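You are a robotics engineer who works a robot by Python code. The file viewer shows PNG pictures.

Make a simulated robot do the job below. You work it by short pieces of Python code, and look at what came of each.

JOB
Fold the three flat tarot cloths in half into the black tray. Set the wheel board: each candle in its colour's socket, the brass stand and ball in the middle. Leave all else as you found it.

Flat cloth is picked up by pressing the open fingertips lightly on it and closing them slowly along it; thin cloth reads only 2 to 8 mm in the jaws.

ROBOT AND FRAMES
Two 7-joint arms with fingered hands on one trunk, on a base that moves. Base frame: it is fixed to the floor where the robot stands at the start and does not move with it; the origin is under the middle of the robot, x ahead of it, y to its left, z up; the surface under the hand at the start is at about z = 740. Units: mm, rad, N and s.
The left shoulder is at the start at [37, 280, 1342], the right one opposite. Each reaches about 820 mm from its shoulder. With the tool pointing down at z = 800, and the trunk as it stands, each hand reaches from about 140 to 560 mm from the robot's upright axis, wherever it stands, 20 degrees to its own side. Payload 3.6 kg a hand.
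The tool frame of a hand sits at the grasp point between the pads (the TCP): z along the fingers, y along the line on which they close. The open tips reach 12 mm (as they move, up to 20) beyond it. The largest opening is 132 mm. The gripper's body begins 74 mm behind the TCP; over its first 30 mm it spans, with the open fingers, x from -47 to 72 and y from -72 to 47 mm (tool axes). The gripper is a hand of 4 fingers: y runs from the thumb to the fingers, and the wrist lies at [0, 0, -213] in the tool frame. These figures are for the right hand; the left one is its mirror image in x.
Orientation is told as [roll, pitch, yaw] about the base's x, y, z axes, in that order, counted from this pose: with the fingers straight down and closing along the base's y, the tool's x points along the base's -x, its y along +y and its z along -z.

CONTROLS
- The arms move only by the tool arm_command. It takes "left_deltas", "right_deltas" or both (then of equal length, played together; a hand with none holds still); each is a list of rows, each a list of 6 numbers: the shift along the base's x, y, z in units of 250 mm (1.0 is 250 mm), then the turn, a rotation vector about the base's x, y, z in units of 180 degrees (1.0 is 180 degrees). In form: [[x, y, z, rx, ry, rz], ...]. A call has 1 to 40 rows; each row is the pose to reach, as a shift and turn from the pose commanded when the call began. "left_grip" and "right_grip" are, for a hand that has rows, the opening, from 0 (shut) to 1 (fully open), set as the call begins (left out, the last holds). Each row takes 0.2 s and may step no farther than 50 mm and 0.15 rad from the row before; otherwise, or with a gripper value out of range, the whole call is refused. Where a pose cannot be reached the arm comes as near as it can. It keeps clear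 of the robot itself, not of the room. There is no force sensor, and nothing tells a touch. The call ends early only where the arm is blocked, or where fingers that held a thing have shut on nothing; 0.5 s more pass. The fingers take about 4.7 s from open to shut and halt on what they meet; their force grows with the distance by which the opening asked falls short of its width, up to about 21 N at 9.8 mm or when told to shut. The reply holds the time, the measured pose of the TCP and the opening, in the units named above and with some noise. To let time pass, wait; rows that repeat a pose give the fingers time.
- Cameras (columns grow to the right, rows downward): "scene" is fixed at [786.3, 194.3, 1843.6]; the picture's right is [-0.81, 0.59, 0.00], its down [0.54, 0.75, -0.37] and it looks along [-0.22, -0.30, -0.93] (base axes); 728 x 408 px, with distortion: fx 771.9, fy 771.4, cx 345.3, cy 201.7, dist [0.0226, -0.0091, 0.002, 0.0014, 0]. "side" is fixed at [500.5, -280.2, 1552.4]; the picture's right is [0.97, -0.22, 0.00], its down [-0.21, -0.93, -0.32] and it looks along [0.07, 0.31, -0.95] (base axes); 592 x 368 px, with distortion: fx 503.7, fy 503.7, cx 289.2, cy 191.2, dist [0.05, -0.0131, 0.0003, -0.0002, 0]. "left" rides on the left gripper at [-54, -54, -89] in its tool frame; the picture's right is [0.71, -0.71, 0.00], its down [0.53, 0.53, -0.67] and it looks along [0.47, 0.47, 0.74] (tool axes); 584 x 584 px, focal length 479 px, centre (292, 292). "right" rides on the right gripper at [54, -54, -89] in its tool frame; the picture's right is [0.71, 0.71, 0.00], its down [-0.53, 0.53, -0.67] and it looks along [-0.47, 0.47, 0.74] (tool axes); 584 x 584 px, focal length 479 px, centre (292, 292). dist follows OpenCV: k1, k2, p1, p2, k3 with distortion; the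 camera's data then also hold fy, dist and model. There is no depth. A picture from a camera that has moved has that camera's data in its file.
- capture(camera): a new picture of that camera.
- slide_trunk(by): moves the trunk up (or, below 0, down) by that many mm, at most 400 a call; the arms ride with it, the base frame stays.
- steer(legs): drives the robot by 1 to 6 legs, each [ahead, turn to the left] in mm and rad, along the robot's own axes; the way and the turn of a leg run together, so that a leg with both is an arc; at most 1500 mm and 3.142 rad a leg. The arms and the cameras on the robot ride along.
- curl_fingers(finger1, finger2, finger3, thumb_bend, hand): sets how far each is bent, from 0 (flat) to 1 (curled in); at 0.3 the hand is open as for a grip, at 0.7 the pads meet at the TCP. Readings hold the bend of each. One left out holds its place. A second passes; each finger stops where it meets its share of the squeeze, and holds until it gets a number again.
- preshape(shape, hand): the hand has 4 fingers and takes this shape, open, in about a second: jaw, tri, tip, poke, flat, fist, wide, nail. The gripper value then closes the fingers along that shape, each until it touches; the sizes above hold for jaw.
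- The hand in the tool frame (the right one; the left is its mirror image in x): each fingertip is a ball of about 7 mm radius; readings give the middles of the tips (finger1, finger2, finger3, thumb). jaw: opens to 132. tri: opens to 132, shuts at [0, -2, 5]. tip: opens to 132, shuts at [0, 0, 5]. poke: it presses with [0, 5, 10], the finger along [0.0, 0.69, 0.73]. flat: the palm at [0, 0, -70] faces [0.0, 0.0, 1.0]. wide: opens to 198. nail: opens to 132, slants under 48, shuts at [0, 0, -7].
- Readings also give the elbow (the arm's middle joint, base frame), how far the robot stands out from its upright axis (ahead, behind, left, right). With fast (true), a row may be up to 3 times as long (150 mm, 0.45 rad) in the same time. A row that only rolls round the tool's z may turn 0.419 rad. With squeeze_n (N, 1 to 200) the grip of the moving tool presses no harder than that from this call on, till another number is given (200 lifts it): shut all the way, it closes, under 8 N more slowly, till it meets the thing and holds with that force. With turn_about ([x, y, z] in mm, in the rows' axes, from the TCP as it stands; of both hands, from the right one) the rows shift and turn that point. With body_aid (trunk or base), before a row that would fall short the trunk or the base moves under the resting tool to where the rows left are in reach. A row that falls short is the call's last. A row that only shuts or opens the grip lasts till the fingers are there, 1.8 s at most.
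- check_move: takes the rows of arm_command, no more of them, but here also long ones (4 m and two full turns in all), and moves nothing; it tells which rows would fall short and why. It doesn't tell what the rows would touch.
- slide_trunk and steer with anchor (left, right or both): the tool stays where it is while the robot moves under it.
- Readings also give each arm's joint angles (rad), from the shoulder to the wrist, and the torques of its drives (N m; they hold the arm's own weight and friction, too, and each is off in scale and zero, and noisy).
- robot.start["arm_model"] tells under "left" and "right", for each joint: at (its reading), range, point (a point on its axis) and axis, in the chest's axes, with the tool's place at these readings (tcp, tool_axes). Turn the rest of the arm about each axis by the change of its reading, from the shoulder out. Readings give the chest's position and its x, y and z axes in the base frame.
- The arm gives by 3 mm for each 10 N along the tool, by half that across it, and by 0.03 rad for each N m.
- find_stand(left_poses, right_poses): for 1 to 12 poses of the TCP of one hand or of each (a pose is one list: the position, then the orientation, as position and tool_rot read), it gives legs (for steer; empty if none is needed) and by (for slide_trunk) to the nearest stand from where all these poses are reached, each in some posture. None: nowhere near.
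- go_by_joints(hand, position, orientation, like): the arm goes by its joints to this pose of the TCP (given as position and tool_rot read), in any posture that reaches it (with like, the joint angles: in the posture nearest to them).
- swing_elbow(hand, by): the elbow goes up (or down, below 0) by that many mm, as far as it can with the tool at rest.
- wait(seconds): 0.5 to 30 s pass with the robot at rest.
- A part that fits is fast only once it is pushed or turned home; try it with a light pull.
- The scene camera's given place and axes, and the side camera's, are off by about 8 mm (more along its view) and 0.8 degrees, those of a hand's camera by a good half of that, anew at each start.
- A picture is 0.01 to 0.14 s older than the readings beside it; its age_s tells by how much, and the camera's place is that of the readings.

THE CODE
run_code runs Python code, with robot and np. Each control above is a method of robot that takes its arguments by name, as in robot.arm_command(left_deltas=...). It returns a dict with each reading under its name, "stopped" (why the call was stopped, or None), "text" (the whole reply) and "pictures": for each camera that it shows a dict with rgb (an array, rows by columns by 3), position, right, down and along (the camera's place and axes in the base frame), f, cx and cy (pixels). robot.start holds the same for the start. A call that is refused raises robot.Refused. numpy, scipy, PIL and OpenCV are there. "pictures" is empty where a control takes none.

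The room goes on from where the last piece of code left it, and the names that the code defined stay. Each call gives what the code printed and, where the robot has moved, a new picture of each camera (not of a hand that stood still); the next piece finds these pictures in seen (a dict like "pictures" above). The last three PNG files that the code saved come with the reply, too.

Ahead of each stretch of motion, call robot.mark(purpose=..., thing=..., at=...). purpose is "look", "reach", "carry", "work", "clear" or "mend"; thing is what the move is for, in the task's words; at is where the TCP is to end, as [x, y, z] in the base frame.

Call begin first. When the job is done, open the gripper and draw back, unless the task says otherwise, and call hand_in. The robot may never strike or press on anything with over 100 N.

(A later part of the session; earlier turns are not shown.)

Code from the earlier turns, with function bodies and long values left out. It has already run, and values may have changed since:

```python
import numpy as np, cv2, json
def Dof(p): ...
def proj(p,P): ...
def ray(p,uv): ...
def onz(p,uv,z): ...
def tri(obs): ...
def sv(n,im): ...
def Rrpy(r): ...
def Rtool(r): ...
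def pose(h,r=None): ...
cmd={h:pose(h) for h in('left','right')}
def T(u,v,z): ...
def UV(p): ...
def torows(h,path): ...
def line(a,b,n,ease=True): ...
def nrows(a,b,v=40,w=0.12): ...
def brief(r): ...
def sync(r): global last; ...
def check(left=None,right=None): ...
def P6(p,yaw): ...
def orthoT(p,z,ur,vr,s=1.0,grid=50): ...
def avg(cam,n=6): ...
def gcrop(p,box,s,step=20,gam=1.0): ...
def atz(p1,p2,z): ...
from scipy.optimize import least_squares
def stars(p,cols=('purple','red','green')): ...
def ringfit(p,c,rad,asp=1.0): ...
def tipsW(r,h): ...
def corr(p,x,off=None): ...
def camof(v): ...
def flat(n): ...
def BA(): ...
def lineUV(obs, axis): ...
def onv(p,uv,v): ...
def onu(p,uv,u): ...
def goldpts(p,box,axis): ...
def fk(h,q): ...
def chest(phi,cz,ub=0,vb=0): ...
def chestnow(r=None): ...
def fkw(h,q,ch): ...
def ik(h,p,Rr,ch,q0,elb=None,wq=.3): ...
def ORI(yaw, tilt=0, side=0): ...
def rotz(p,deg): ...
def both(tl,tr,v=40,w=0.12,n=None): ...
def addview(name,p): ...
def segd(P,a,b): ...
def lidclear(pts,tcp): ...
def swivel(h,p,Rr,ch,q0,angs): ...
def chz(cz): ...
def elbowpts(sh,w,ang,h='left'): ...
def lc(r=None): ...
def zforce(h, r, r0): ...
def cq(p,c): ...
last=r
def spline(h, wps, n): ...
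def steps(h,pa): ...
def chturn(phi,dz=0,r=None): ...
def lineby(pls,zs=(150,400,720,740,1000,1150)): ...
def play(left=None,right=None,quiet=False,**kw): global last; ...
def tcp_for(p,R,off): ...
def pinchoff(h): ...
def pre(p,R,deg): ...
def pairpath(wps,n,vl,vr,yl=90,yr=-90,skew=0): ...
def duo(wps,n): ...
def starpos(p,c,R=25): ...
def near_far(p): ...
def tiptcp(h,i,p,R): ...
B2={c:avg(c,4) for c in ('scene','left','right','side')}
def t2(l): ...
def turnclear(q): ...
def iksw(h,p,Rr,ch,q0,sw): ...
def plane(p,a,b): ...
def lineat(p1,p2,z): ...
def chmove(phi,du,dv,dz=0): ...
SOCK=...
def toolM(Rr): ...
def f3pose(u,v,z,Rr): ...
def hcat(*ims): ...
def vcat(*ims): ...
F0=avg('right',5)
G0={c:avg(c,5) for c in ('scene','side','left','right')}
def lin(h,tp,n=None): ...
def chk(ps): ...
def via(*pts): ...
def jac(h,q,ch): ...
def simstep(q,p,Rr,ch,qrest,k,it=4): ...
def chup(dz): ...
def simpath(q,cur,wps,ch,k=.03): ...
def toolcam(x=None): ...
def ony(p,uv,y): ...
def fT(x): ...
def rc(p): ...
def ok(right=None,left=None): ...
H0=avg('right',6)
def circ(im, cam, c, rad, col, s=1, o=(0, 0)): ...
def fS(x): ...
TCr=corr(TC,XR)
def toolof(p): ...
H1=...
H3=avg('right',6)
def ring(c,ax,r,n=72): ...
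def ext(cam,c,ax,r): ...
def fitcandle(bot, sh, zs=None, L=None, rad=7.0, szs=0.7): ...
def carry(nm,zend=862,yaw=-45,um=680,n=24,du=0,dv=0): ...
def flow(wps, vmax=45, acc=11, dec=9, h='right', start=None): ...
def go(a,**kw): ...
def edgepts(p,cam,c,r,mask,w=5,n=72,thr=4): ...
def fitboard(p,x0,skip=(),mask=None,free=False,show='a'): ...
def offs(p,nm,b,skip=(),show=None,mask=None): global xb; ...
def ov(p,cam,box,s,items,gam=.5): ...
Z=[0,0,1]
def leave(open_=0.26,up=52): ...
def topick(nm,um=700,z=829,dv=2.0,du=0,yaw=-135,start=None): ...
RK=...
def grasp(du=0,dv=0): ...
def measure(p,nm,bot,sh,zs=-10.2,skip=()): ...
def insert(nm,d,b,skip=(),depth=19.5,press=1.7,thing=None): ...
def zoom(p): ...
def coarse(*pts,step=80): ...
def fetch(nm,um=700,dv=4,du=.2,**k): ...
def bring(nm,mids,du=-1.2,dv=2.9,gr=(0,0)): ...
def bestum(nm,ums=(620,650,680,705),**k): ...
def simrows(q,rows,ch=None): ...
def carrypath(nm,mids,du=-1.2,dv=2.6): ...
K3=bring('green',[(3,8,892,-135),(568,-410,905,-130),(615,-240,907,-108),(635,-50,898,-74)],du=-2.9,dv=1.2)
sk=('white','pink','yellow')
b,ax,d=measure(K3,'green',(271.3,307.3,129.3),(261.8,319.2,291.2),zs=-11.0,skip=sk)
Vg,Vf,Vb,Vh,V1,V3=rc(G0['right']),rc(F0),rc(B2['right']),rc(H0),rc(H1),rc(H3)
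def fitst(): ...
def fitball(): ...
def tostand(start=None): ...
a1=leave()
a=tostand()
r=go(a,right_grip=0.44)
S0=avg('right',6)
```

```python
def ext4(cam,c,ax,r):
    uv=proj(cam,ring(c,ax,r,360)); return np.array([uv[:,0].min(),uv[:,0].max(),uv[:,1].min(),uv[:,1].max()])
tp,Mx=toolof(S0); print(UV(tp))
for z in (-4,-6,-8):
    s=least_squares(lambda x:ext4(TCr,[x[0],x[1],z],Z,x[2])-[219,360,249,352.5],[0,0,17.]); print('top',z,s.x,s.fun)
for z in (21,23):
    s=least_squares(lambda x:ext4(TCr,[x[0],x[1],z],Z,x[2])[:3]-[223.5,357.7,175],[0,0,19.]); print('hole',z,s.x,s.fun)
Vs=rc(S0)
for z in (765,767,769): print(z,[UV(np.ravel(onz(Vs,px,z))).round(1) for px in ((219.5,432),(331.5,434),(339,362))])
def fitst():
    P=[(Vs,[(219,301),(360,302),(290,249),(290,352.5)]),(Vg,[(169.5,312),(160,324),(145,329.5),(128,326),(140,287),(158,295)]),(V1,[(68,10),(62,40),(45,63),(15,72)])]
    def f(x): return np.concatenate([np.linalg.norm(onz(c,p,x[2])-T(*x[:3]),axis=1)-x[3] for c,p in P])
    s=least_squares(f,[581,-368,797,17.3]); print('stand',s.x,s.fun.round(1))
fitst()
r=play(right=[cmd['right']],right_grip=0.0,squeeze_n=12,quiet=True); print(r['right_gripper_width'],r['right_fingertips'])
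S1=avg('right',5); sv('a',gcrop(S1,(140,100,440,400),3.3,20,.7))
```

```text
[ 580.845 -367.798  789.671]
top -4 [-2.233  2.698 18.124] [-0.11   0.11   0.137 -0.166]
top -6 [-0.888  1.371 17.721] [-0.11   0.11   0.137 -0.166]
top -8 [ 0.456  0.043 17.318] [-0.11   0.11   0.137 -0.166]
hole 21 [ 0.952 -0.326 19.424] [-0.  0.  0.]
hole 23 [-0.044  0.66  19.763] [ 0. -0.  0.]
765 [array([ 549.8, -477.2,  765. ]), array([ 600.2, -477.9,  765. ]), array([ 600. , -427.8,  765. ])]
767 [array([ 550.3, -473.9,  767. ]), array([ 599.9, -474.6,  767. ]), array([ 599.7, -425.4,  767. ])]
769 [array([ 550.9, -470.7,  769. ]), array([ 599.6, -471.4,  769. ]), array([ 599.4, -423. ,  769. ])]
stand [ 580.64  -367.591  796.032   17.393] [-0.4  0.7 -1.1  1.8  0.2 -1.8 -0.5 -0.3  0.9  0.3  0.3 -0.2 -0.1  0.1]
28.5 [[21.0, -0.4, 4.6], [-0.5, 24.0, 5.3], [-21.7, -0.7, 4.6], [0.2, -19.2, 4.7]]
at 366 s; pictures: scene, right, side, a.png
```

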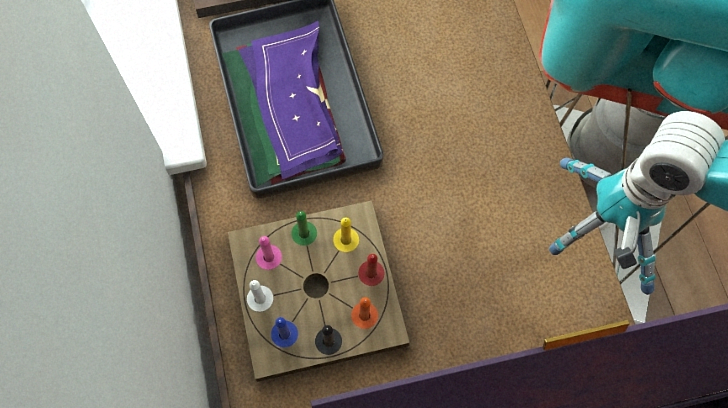

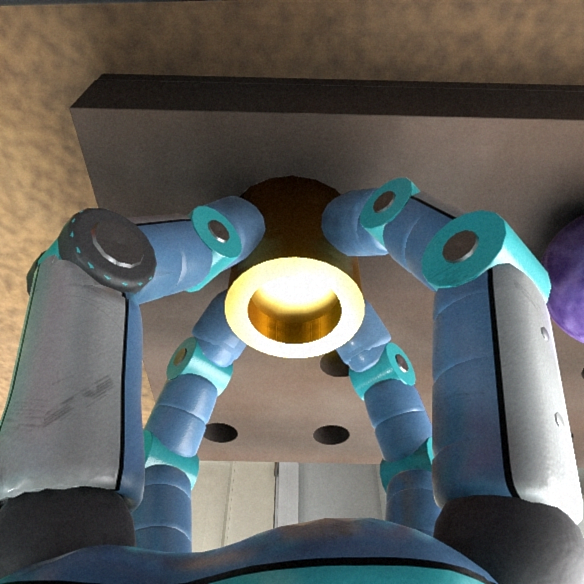

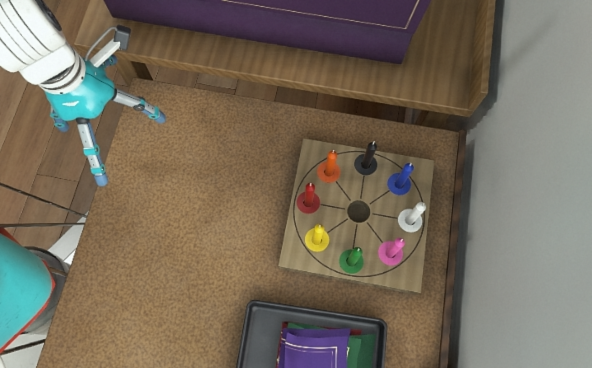

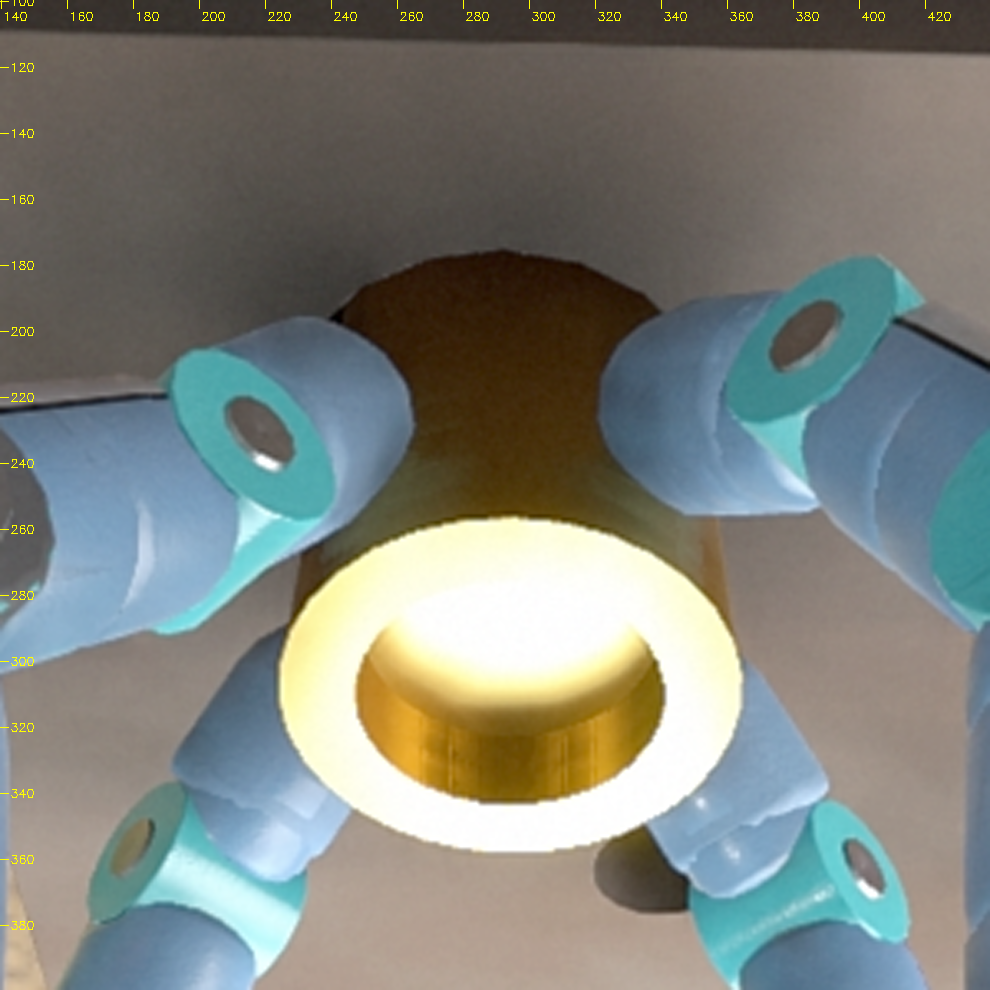

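```python
u0,v0,z0=UV(cmd['right'][0]); u1,v1=SOCK['stand']; u1-=1.9+1.2; v1+=1.0+0.5; YW=-67.5
a=flow([(u0,v0,z0+30,-135),(u0+3,v0+12,852,-134),(612,-210,895,-115),(632,0,925,-86),(u1,v1-40,924,YW-3),(u1,v1-3,900,YW),(u1,v1,870,YW),(u1,v1,821,YW)],vmax=42)
print(len(a),[UV(p).round().tolist() for p,_ in a[-12:]]); print(ok(a),ok(a+[(a[-1][0]-[0,0,z],a[-1][1]) for z in (15,32)]))
robot.mark(purpose="carry",thing="brass stand to the middle of the wheel board",at=list(map(float,T(u1,v1,791))))
r=go(a); print(r['right_joint angles'])
S2=avg('right',6); sv('a',gcrop(S2,(190,120,400,370),4.2,10,.6))
```

```text
21 [[625.0, -95.0, 917.0], [628.0, -55.0, 922.0], [631.0, -15.0, 925.0], [633.0, 25.0, 925.0], [635.0, 66.0, 925.0], [636.0, 106.0, 924.0], [636.0, 146.0, 923.0], [636.0, 176.0, 899.0], [636.0, 178.0, 867.0], [636.0, 178.0, 843.0], [636.0, 178.0, 828.0], [636.0, 178.0, 821.0]]
CHECK: right hand would fall short: row 20, 21 (row 20: joint 1, 2 at its end (1 is at the shoulder); short by 16.0 mm and 0.0 rad; another posture of the arm reaches the last pose; with body_aid the robot looks for a place from which the rows are in reach)
CHECK: right hand would fall short: row 20, 21, 22, 23 (row 20: joint 1, 2 at its end (1 is at the shoulder); short by 16.0 mm and 0.0 rad; another posture of the arm reaches the last pose; with body_aid the robot looks for a place from which the rows are in reach)
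False False
CHECK: right hand would fall short: row 20, 21 (row 20: joint 1, 2 at its end (1 is at the shoulder); short by 16.0 mm and 0.0 rad; another posture of the arm reaches the last pose; with body_aid the robot looks for a place from which the rows are in reach)
Traceback (most recent call last):
  File "code169", line 5, in <module>
    r=go(a); print(r['right_joint angles'])
  File "code131", line 13, in go
    assert ok(a)
           ~~^^^
AssertionError
at 366 s; pictures: scene, side
```

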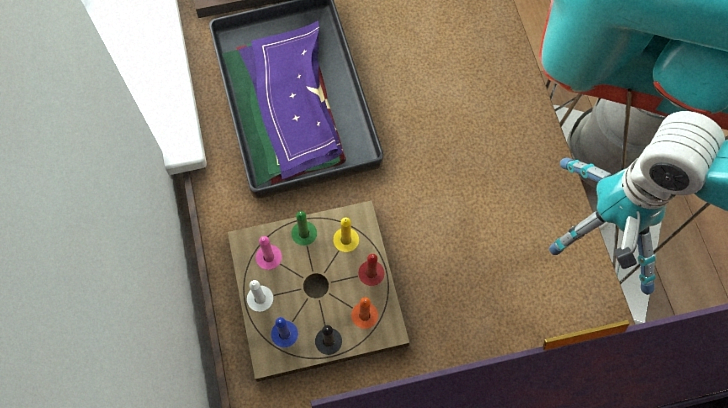

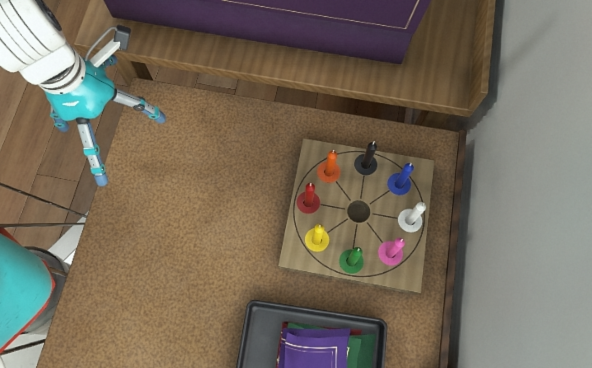

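```python
def standpath(um,zm,vm=-60,zend=821,yw=YW,top=922):
    return flow([(u0,v0,z0+30,-135),(u0+3,v0+12,846,-134),((u0+um)/2+8,-250,zm-2,-120),(um,vm,zm,-96),((um+u1)/2,40,top-8,-80),(u1,v1-60,top,yw-3),(u1,v1-3,898,yw),(u1,v1,870,yw),(u1,v1,zend,yw)],vmax=42)
for um in (620,660,700):
    for zm in (850,880):
        a=standpath(um,zm); print(um,zm,len(a),chk(a)[:70],'|',chk(a+[(a[-1][0]-[0,0,z],a[-1][1]) for z in (15,32)])[:70])
```

```text
620 850 21 every row is in reach | every row is in reach
620 880 21 every row is in reach | every row is in reach
660 850 21 every row is in reach | every row is in reach
660 880 21 every row is in reach | every row is in reach
700 850 22 every row is in reach | every row is in reach
700 880 21 every row is in reach | every row is in reach
at 366 s; pictures: scene, side
```

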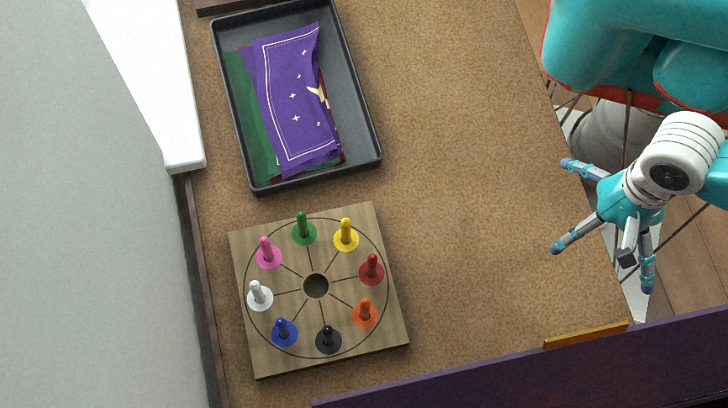

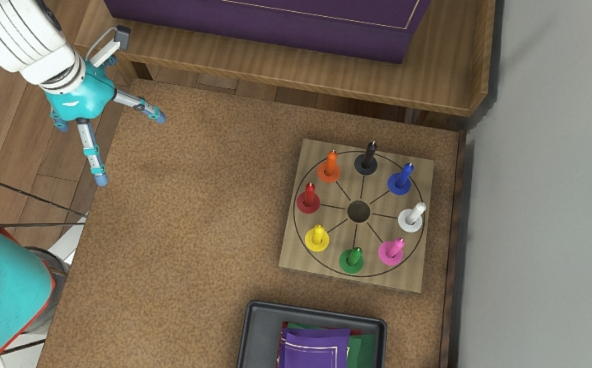

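```python
a=standpath(635,862,top=925); print([UV(p).round().tolist() for p,_ in a[-12:]])
assert ok(a+[(a[-1][0]-[0,0,z],a[-1][1]) for z in (15,32)])
robot.mark(purpose="carry",thing="brass stand to the middle of the wheel board",at=list(map(float,T(u1,v1,791))))
r=go(a); print(r['right_joint angles'])
S2=avg('right',6); sv('a',gcrop(S2,(190,120,400,370),4.2,10,.6))
```

```text
[[634.0, -83.0, 862.0], [636.0, -43.0, 866.0], [636.0, -10.0, 888.0], [636.0, 24.0, 911.0], [636.0, 63.0, 921.0], [636.0, 103.0, 925.0], [636.0, 143.0, 920.0], [636.0, 175.0, 899.0], [636.0, 178.0, 867.0], [636.0, 178.0, 844.0], [636.0, 178.0, 828.0], [636.0, 178.0, 821.0]]
t 371.3 stopped None base [13.1, -25.6, 0.643] chest [24.0, -17.8, 1061.2]
  left [320.5, 105.1, 873.1] uv [255.883 219.75  873.1  ] [-0.124, 0.012, 1.389] w 130.7 elb [167.0, 368.0, 1129.0]
  right [656.1, -78.7, 819.1] uv [636.275 178.369 819.1  ] [-0.002, -0.001, -1.576] w 28.9 elb [509.1, -327.9, 1009.0]
[0.848, 1.199, -0.648, 1.604, 1.377, -1.679, 1.143]
at 371 s; pictures: scene, right, side, a.png
```

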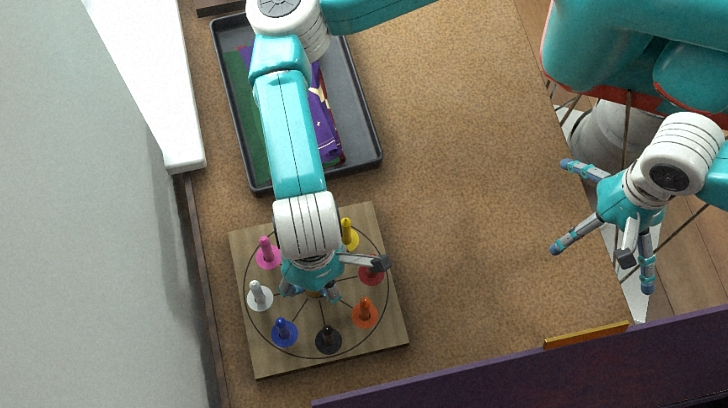

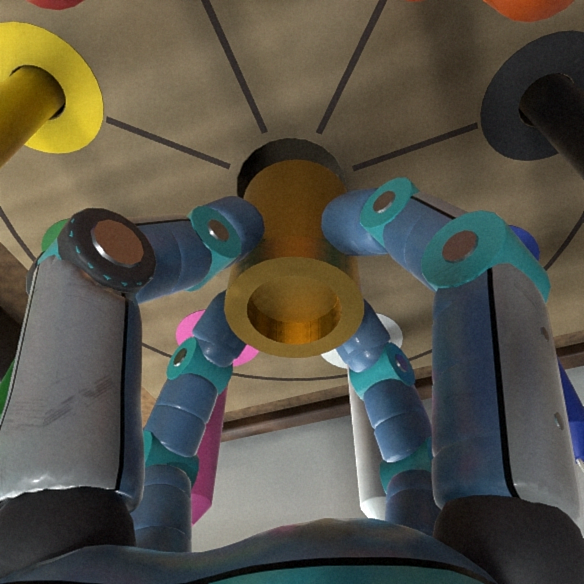

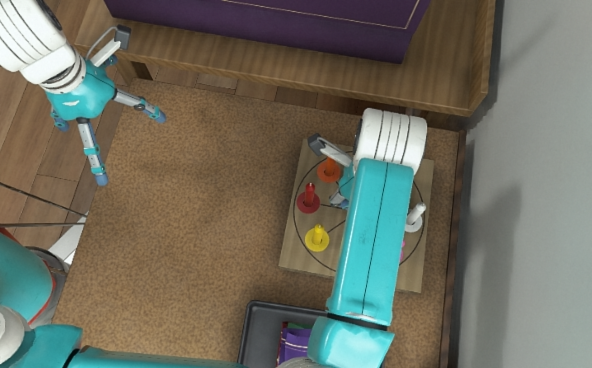

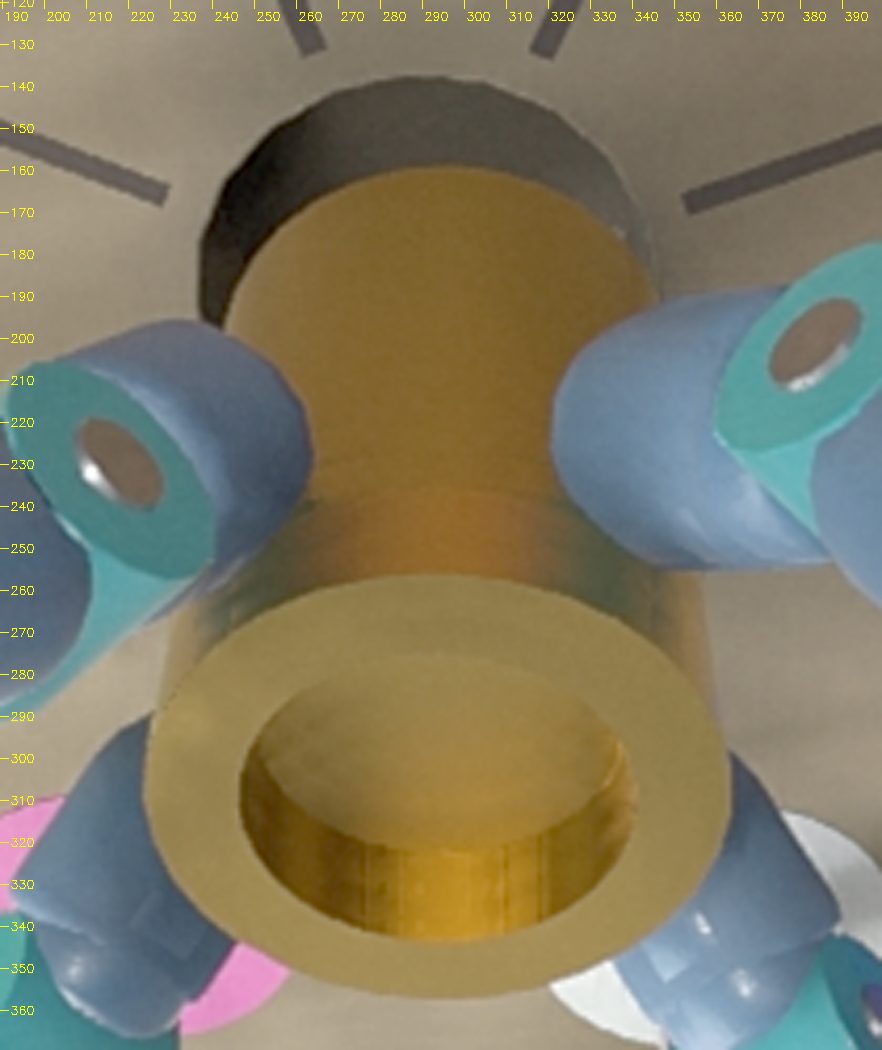

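```python
MS=np.zeros((584,584),np.uint8)
cv2.fillPoly(MS,[np.array([(0,480),(55,240),(90,200),(190,198),(238,193),(270,205),(318,200),(345,186),(385,172),(420,180),(480,205),(555,260),(584,480),(584,584),(0,584)])],1)
M0=np.zeros((584,584),np.uint8); Mb=M0.copy(); Mb[192:]=1
def standfit(p,x0):
    x=np.array(x0,float)   # top centre xyz, tilt x,y, L, inner radius
    for w in (6,2.5):
        ax=np.array([x[3],x[4],1]); ax/=np.linalg.norm(ax)
        Eo=edgepts(p,TCr,x[:3],RS_,M0,w,thr=3); Ei=edgepts(p,TCr,x[:3],x[6],M0,w,thr=3); Eb=edgepts(p,TCr,x[:3]+ax*x[5],RS_,Mb,w,n=120,thr=3)
        def res(E,c,ax,r):
            d=ray(TCr,E); o=TCr['position']; t=((c-o)@ax)/(d@ax); return np.linalg.norm(o+d*t[:,None]-c,axis=1)-r
        def f(x):
            ax=np.array([x[3],x[4],1]); ax/=np.linalg.norm(ax)
            return np.r_[res(Eo,x[:3],ax,RS_),res(Ei,x[:3],ax,x[6]),res(Eb,x[:3]+ax*x[5],ax,RS_)]
        s=least_squares(f,x,loss='cauchy',f_scale=.12); x=s.x
    ax=np.array([x[3],x[4],1]); ax/=np.linalg.norm(ax); print(RS_,x.round(3),len(Eo),len(Ei),len(Eb),np.median(abs(s.fun)).round(3),'bottom',(x[:3]+ax*x[5]).round(2))
    im=gcrop(p,(190,120,400,370),4.2,0,.6)
    for q in np.r_[Eo,Ei,Eb]: cv2.circle(im,tuple(((q-[190,120]+.5)*4.2).round().astype(int).tolist()),1,(0,255,255),-1)
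    sv('b',im); return x,x[:3]+ax*x[5],ax
for RS_ in (17.2,17.6,17.4): xs,bS,axS=standfit(S2,[0,2.5,-7.5,0,0,42,11.7])
MB=MS.copy(); cv2.ellipse(MB,(294,205),(56,50),0,0,360,1,-1)
xb=np.array([-.7,1.1,768.5,0.001])
xb,SC,E=fitboard(S2,xb[:4],skip=('green','pink','white','blue'),mask=MB,show='a')
tp,Mx=toolof(S2); print('foot',UV(tp+Mx@bS),'hole',UV(SC['stand']),'axis',UV(Mx@axS),'told-cmd',UV(tp-cmd['right'][0]))
```

```text
17.2 [ 0.204  1.732 -8.672  0.006  0.012 47.684 11.68 ] 67 62 44 0.048 bottom [ 0.49  2.28 39.01]
17.6 [-1.111  3.063 -6.739  0.007  0.011 48.707 11.949] 67 62 45 0.047 bottom [-0.78  3.61 41.96]
17.4 [-0.448  2.39  -7.714  0.006  0.011 48.191 11.816] 67 62 45 0.05 bottom [-0.14  2.94 40.47]
board [ -0.679   0.67  768.869   0.001  18.897  18.46 ] {'yellow': 44, 'black': 44, 'stand': 34} med 0.06
foot [640.254 178.776 778.973] hole [638.621 177.57  768.869] axis [ 0.007  0.008 -1.   ] told-cmd [ 1.339 -0.53  -1.547]
at 371 s; pictures: b.png, a.png
```

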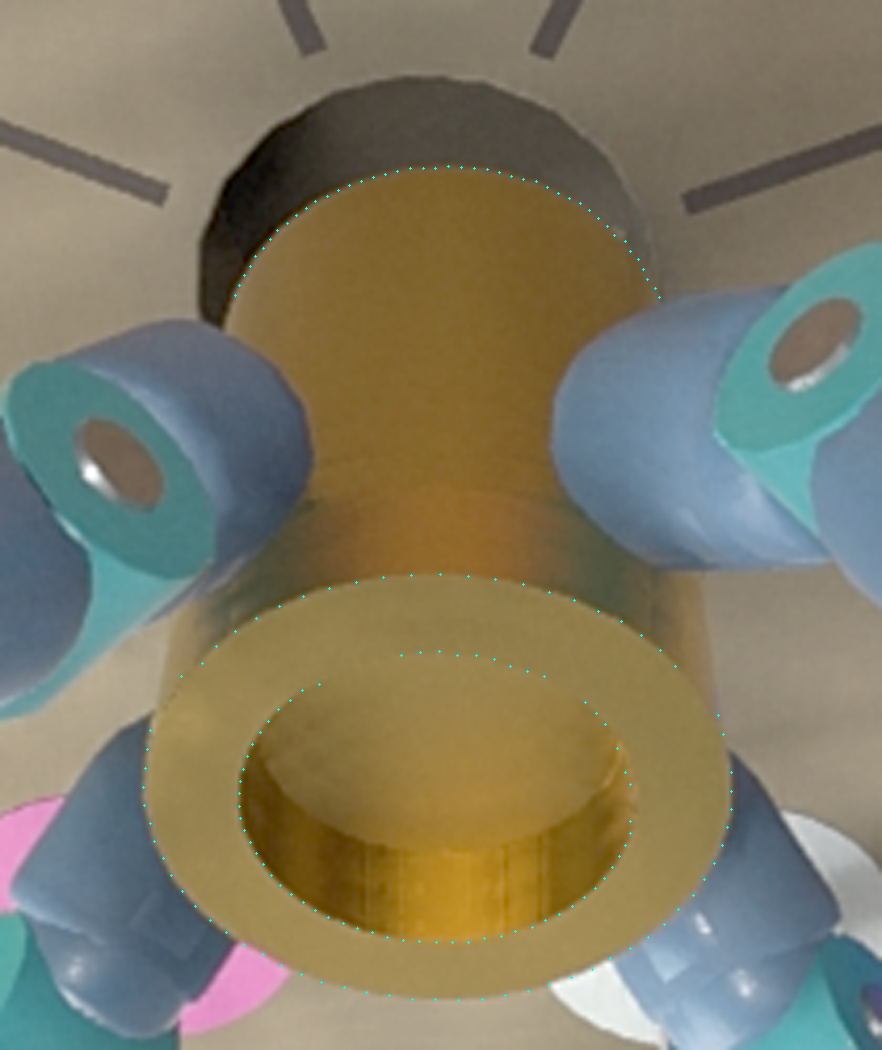

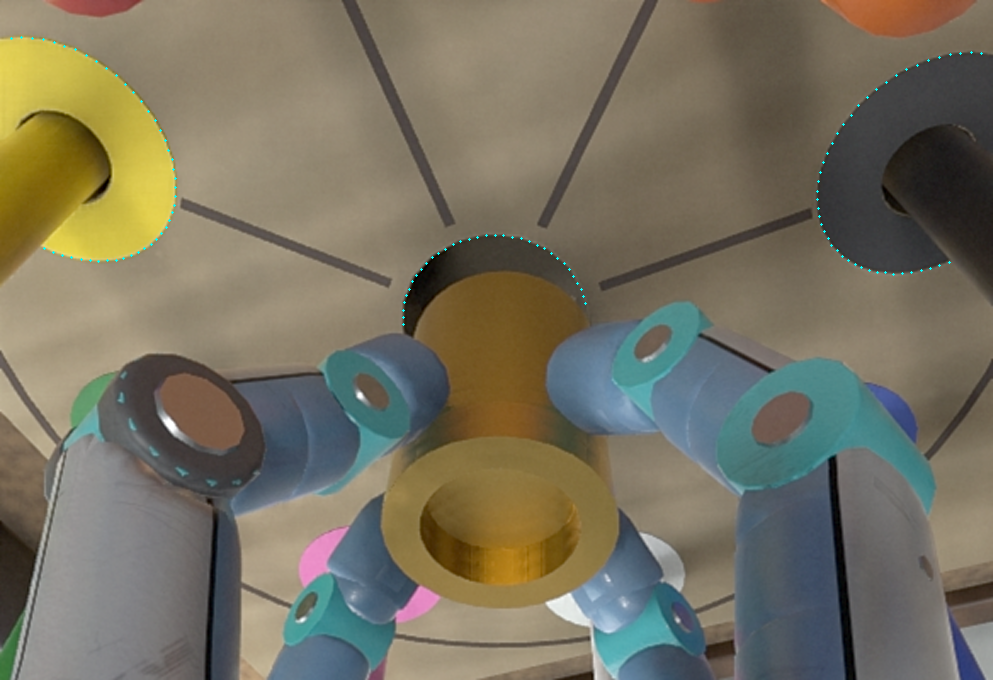

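```python
RS_=17.5; xs,bS,axS=standfit(S2,xs); skS=('green','pink','white','blue')
d=offs(S2,'stand',bS,skip=skS,mask=MB); p,Rr=cmd['right']; q=p+d*[.92,.92,1]+[0,0,2.5]
robot.mark(purpose="work",thing="brass stand into the middle hole",at=list(map(float,q-[0,0,22])))
r=go([(p+(q-p)*[.8,.8,.5],Rr),(q,Rr)],quiet=True)
S3=avg('right',6); xs,bS,axS=standfit(S3,xs); d=offs(S3,'stand',bS,skip=skS,mask=MB); sv('a',gcrop(S3,(225,135,365,215),7,10,.6))
```

```text
17.5 [-0.77   2.717 -7.238  0.007  0.011 48.382 11.884] 67 61 45 0.046 bottom [-0.42  3.25 41.14]
board [ -0.676   0.669 768.863   0.001  18.898  18.46 ] {'yellow': 44, 'black': 44, 'stand': 34} med 0.06
need (u,v,z) [-2.03 -1.06 -9.44] told-cmd [ 1.34 -0.53 -1.55]
17.5 [-0.706  2.585 -7.464  0.011  0.01  48.044 11.874] 68 64 44 0.042 bottom [-0.16  3.07 40.57]
board [ -0.458   0.495 768.808   0.001  18.916  18.556] {'yellow': 42, 'orange': 9, 'black': 42, 'stand': 14} med 0.06
need (u,v,z) [-0.04 -0.35 -3.68] told-cmd [ 1.7  -0.62 -0.99]
at 372 s; pictures: scene, right, side, b.png, a.png
```

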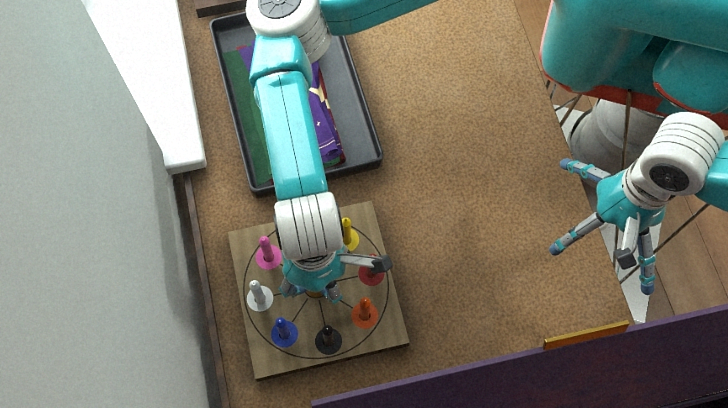

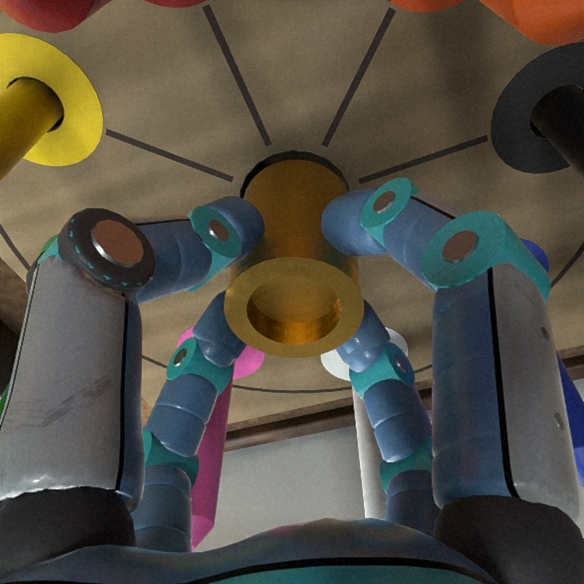

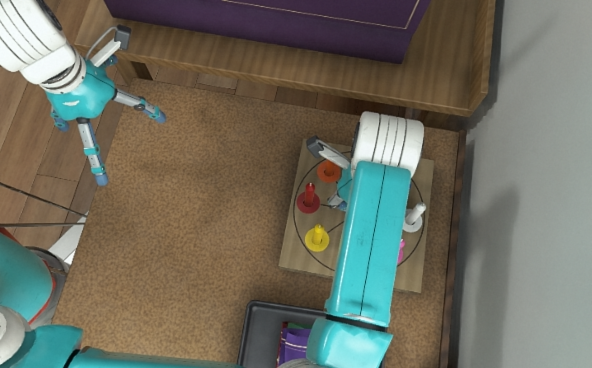

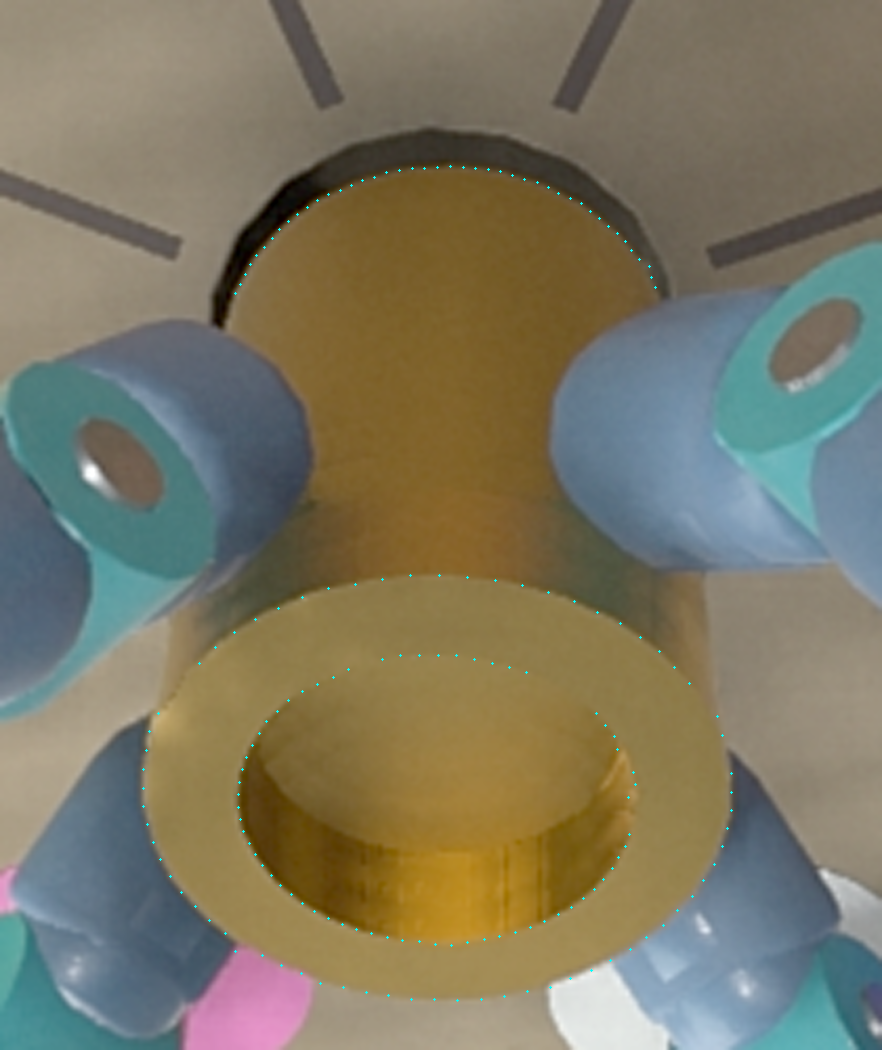

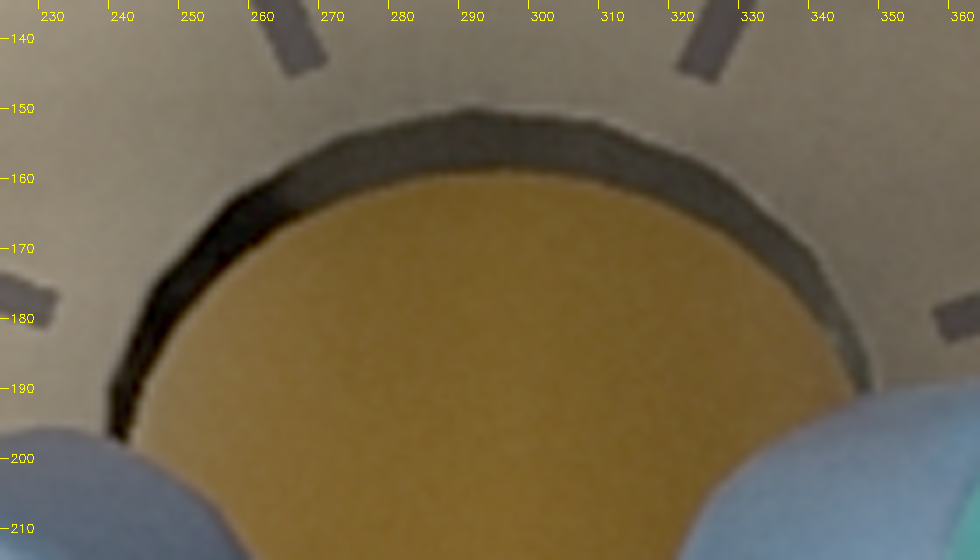

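```python
r0=last; p,Rr=cmd['right']; lat=d*[1,1,0]; h=-d[2]; tot=h+19.3+1.5
a=[(p+lat+[0,0,-z],Rr) for z in (1.2,h,h+4,h+11,tot-3.5,tot)]
r=go(a,quiet=True); print('dz',round(r['right_position'][2]-r0['right_position'][2],2),'of',round(tot,1),'F',zforce('right',r,r0).round(1),r['right_gripper_width'])
S4=avg('right',5); d2=offs(S4,'stand',bS,skip=skS+('stand',),mask=MS); sv('a',gcrop(S4,(190,120,400,370),4.2,10,.6))
```

```text
dz -23.0 of 24.5 F [-0.3 -0.3  4.1] 28.9
board [ -0.455   0.64  768.822   0.     18.948  18.28 ] {'yellow': 34, 'red': 16, 'orange': 17, 'black': 31} med 0.06
need (u,v,z) [ 0.26 -0.13 19.21] told-cmd [ 1.44 -0.44  0.62]
at 374 s; pictures: scene, right, side, a.png
```

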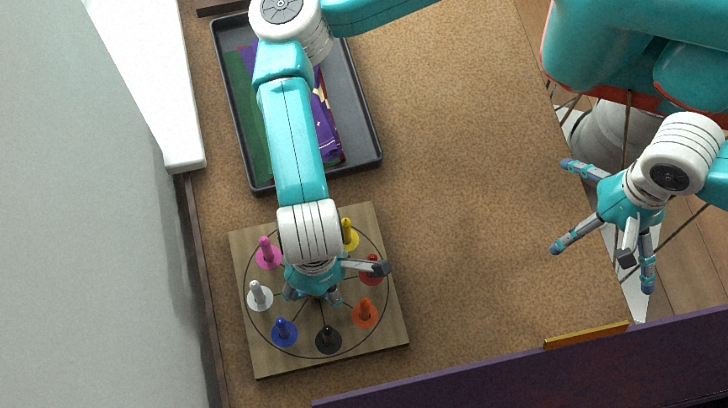

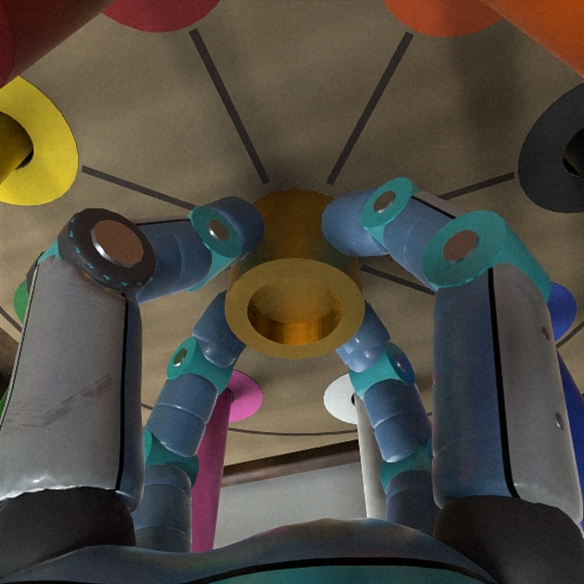

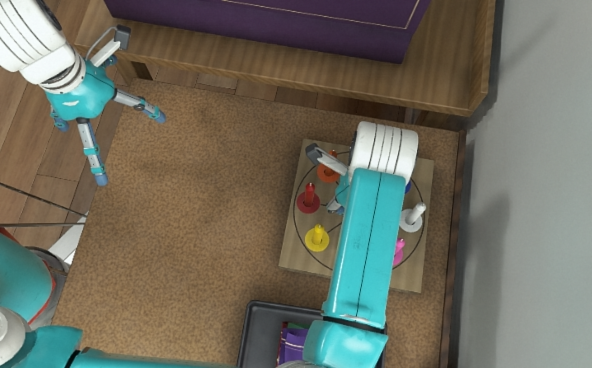

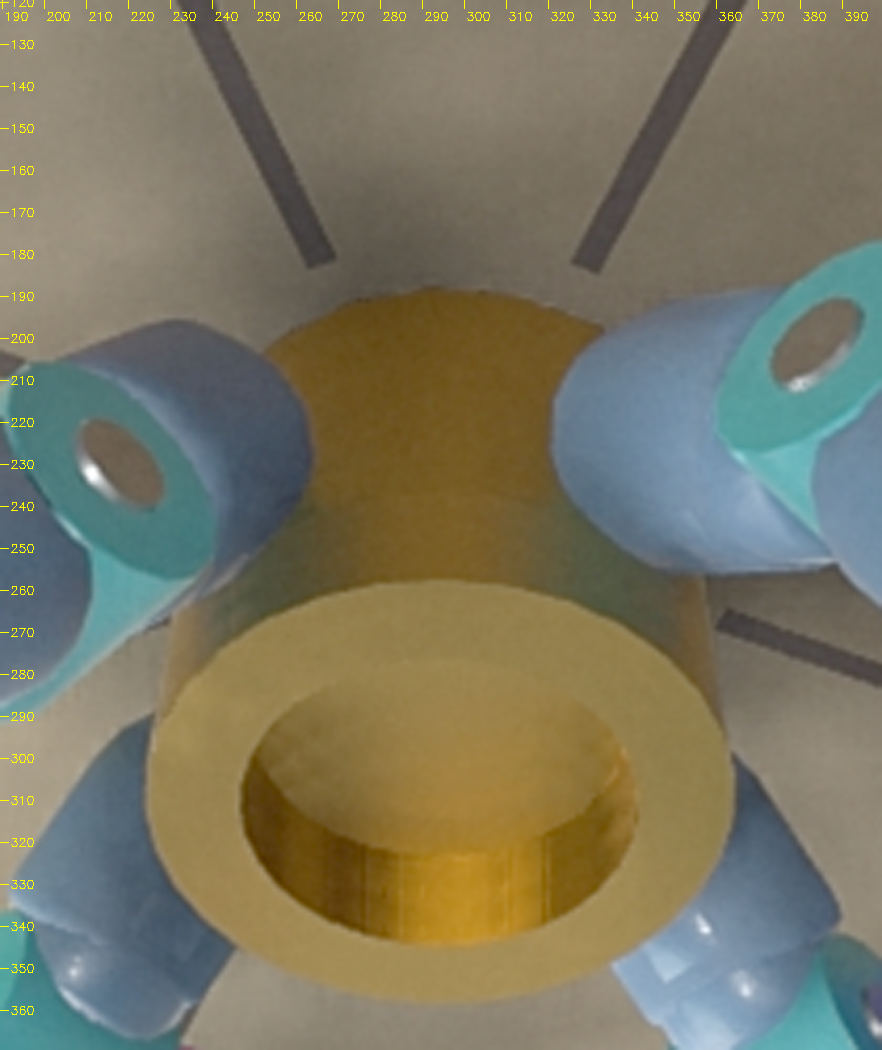

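```python
p,Rr=cmd['right']; a1=[(p+[0,0,z],Rr) for z in (2.5,3.5,6,20,50,80,98)]
def toball(start=None):
    u,v=671.2-.8,-370+1.0; u0,v0,z0=UV((start or cmd['right'])[0])
    return flow([(u0+3,v0-100,890,-76),(655,-130,878,-102),(668,v+60,850,-130),(u,v+6,830,-135),(u,v,812,-135),(u,v,788.5,-135)],start=start)
assert ok(a1+toball(a1[-1]))
robot.mark(purpose="clear",thing="brass stand",at=list(map(float,a1[-1][0])))
r=go(a1,right_grip=0.39,quiet=True); S5=avg('right',4); sv('b',S5['rgb'])
a=toball(); robot.mark(purpose="reach",thing="ball",at=list(map(float,a[-1][0])))
r=go(a,right_grip=0.47); print(r['right_joint angles'])
Q0=avg('right',6); sv('a',gcrop(Q0,(140,100,440,400),3.3,20,.8))
```

```text
t 379.8 stopped None base [13.1, -25.6, 0.643] chest [23.9, -17.8, 1061.7]
  left [320.3, 104.9, 873.1] uv [255.775 219.488 873.1  ] [-0.124, 0.01, 1.391] w 130.7 elb [167.0, 368.0, 1129.0]
  right [477.9, -597.8, 787.6] uv [ 670.29  -369.411  787.6  ] [-0.004, -0.007, -2.745] w 61.2 elb [323.0, -479.1, 1213.9]
[0.817, 2.271, -2.077, 1.592, 2.608, -0.667, 0.599]
at 380 s; pictures: scene, right, side, b.png, a.png
```

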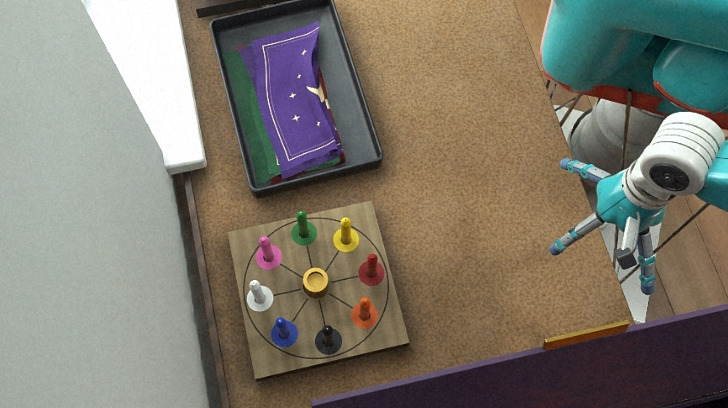

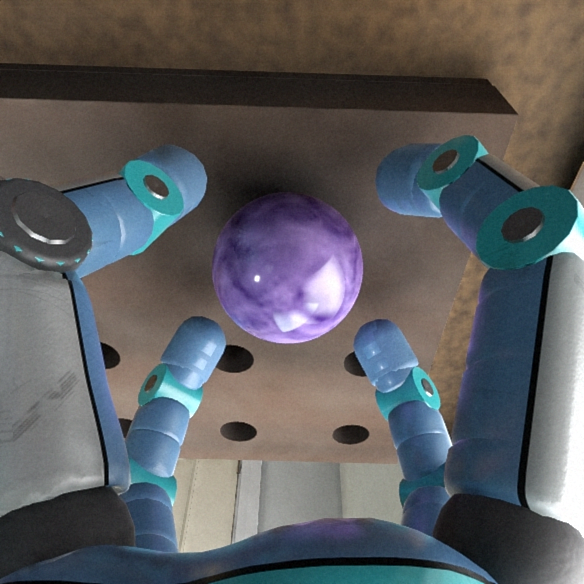

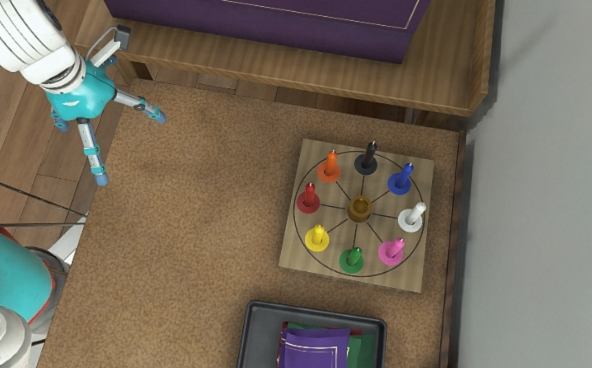

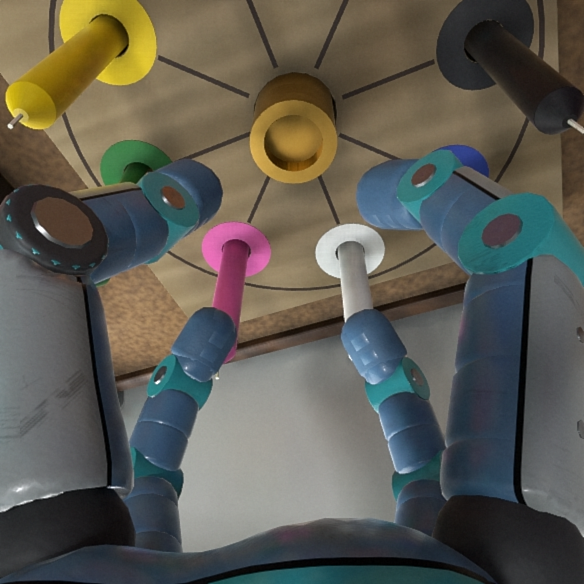

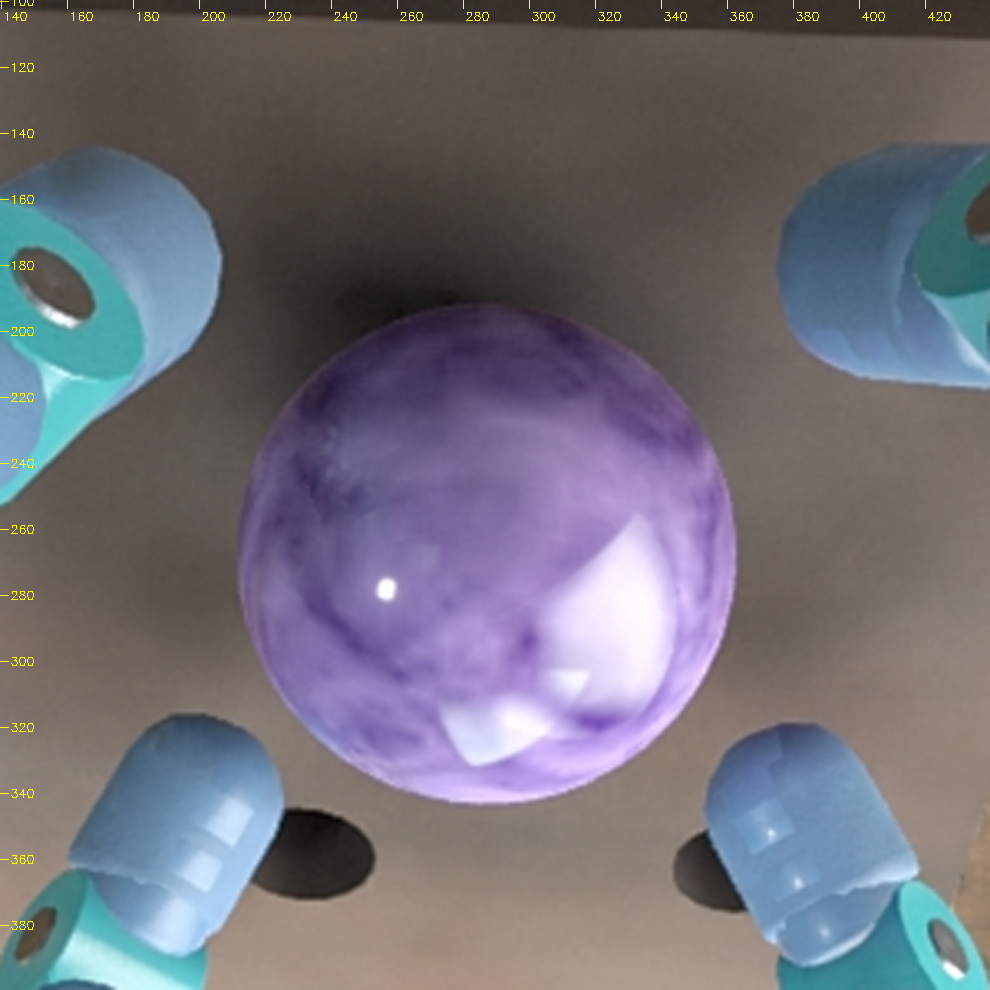

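```python
def ballfit(l,r_,t,bt,R=20.):
    d=ray(TCr,[(l,(t+bt)/2),(r_,(t+bt)/2),((l+r_)/2,t),((l+r_)/2,bt)])
    s=least_squares(lambda x:np.sin(np.arccos(d@(x-TCr['position'])/np.linalg.norm(x-TCr['position'])))*np.linalg.norm(x-TCr['position'])-R,[0,0,5.]); return s.x
print(ballfit(212,362.7,191.5,343))
p,Rr=cmd['right']; q=p+T(-.2,1.3,-2.2)
r=play(right=[(q,Rr)]*7,right_grip=0.0,squeeze_n=10,quiet=True); print(r['right_gripper_width'],r['right_fingertips'])
Q1=avg('right',5); sv('a',gcrop(Q1,(140,100,440,400),3.3,20,.8))
```

```text
[ 0.292 -0.723  6.344]
37.1 [[23.4, -0.2, 4.6], [0.7, 25.3, 4.1], [-25.0, -0.1, 4.6], [0.2, -23.8, 5.1]]
at 382 s; pictures: scene, right, side, a.png
```

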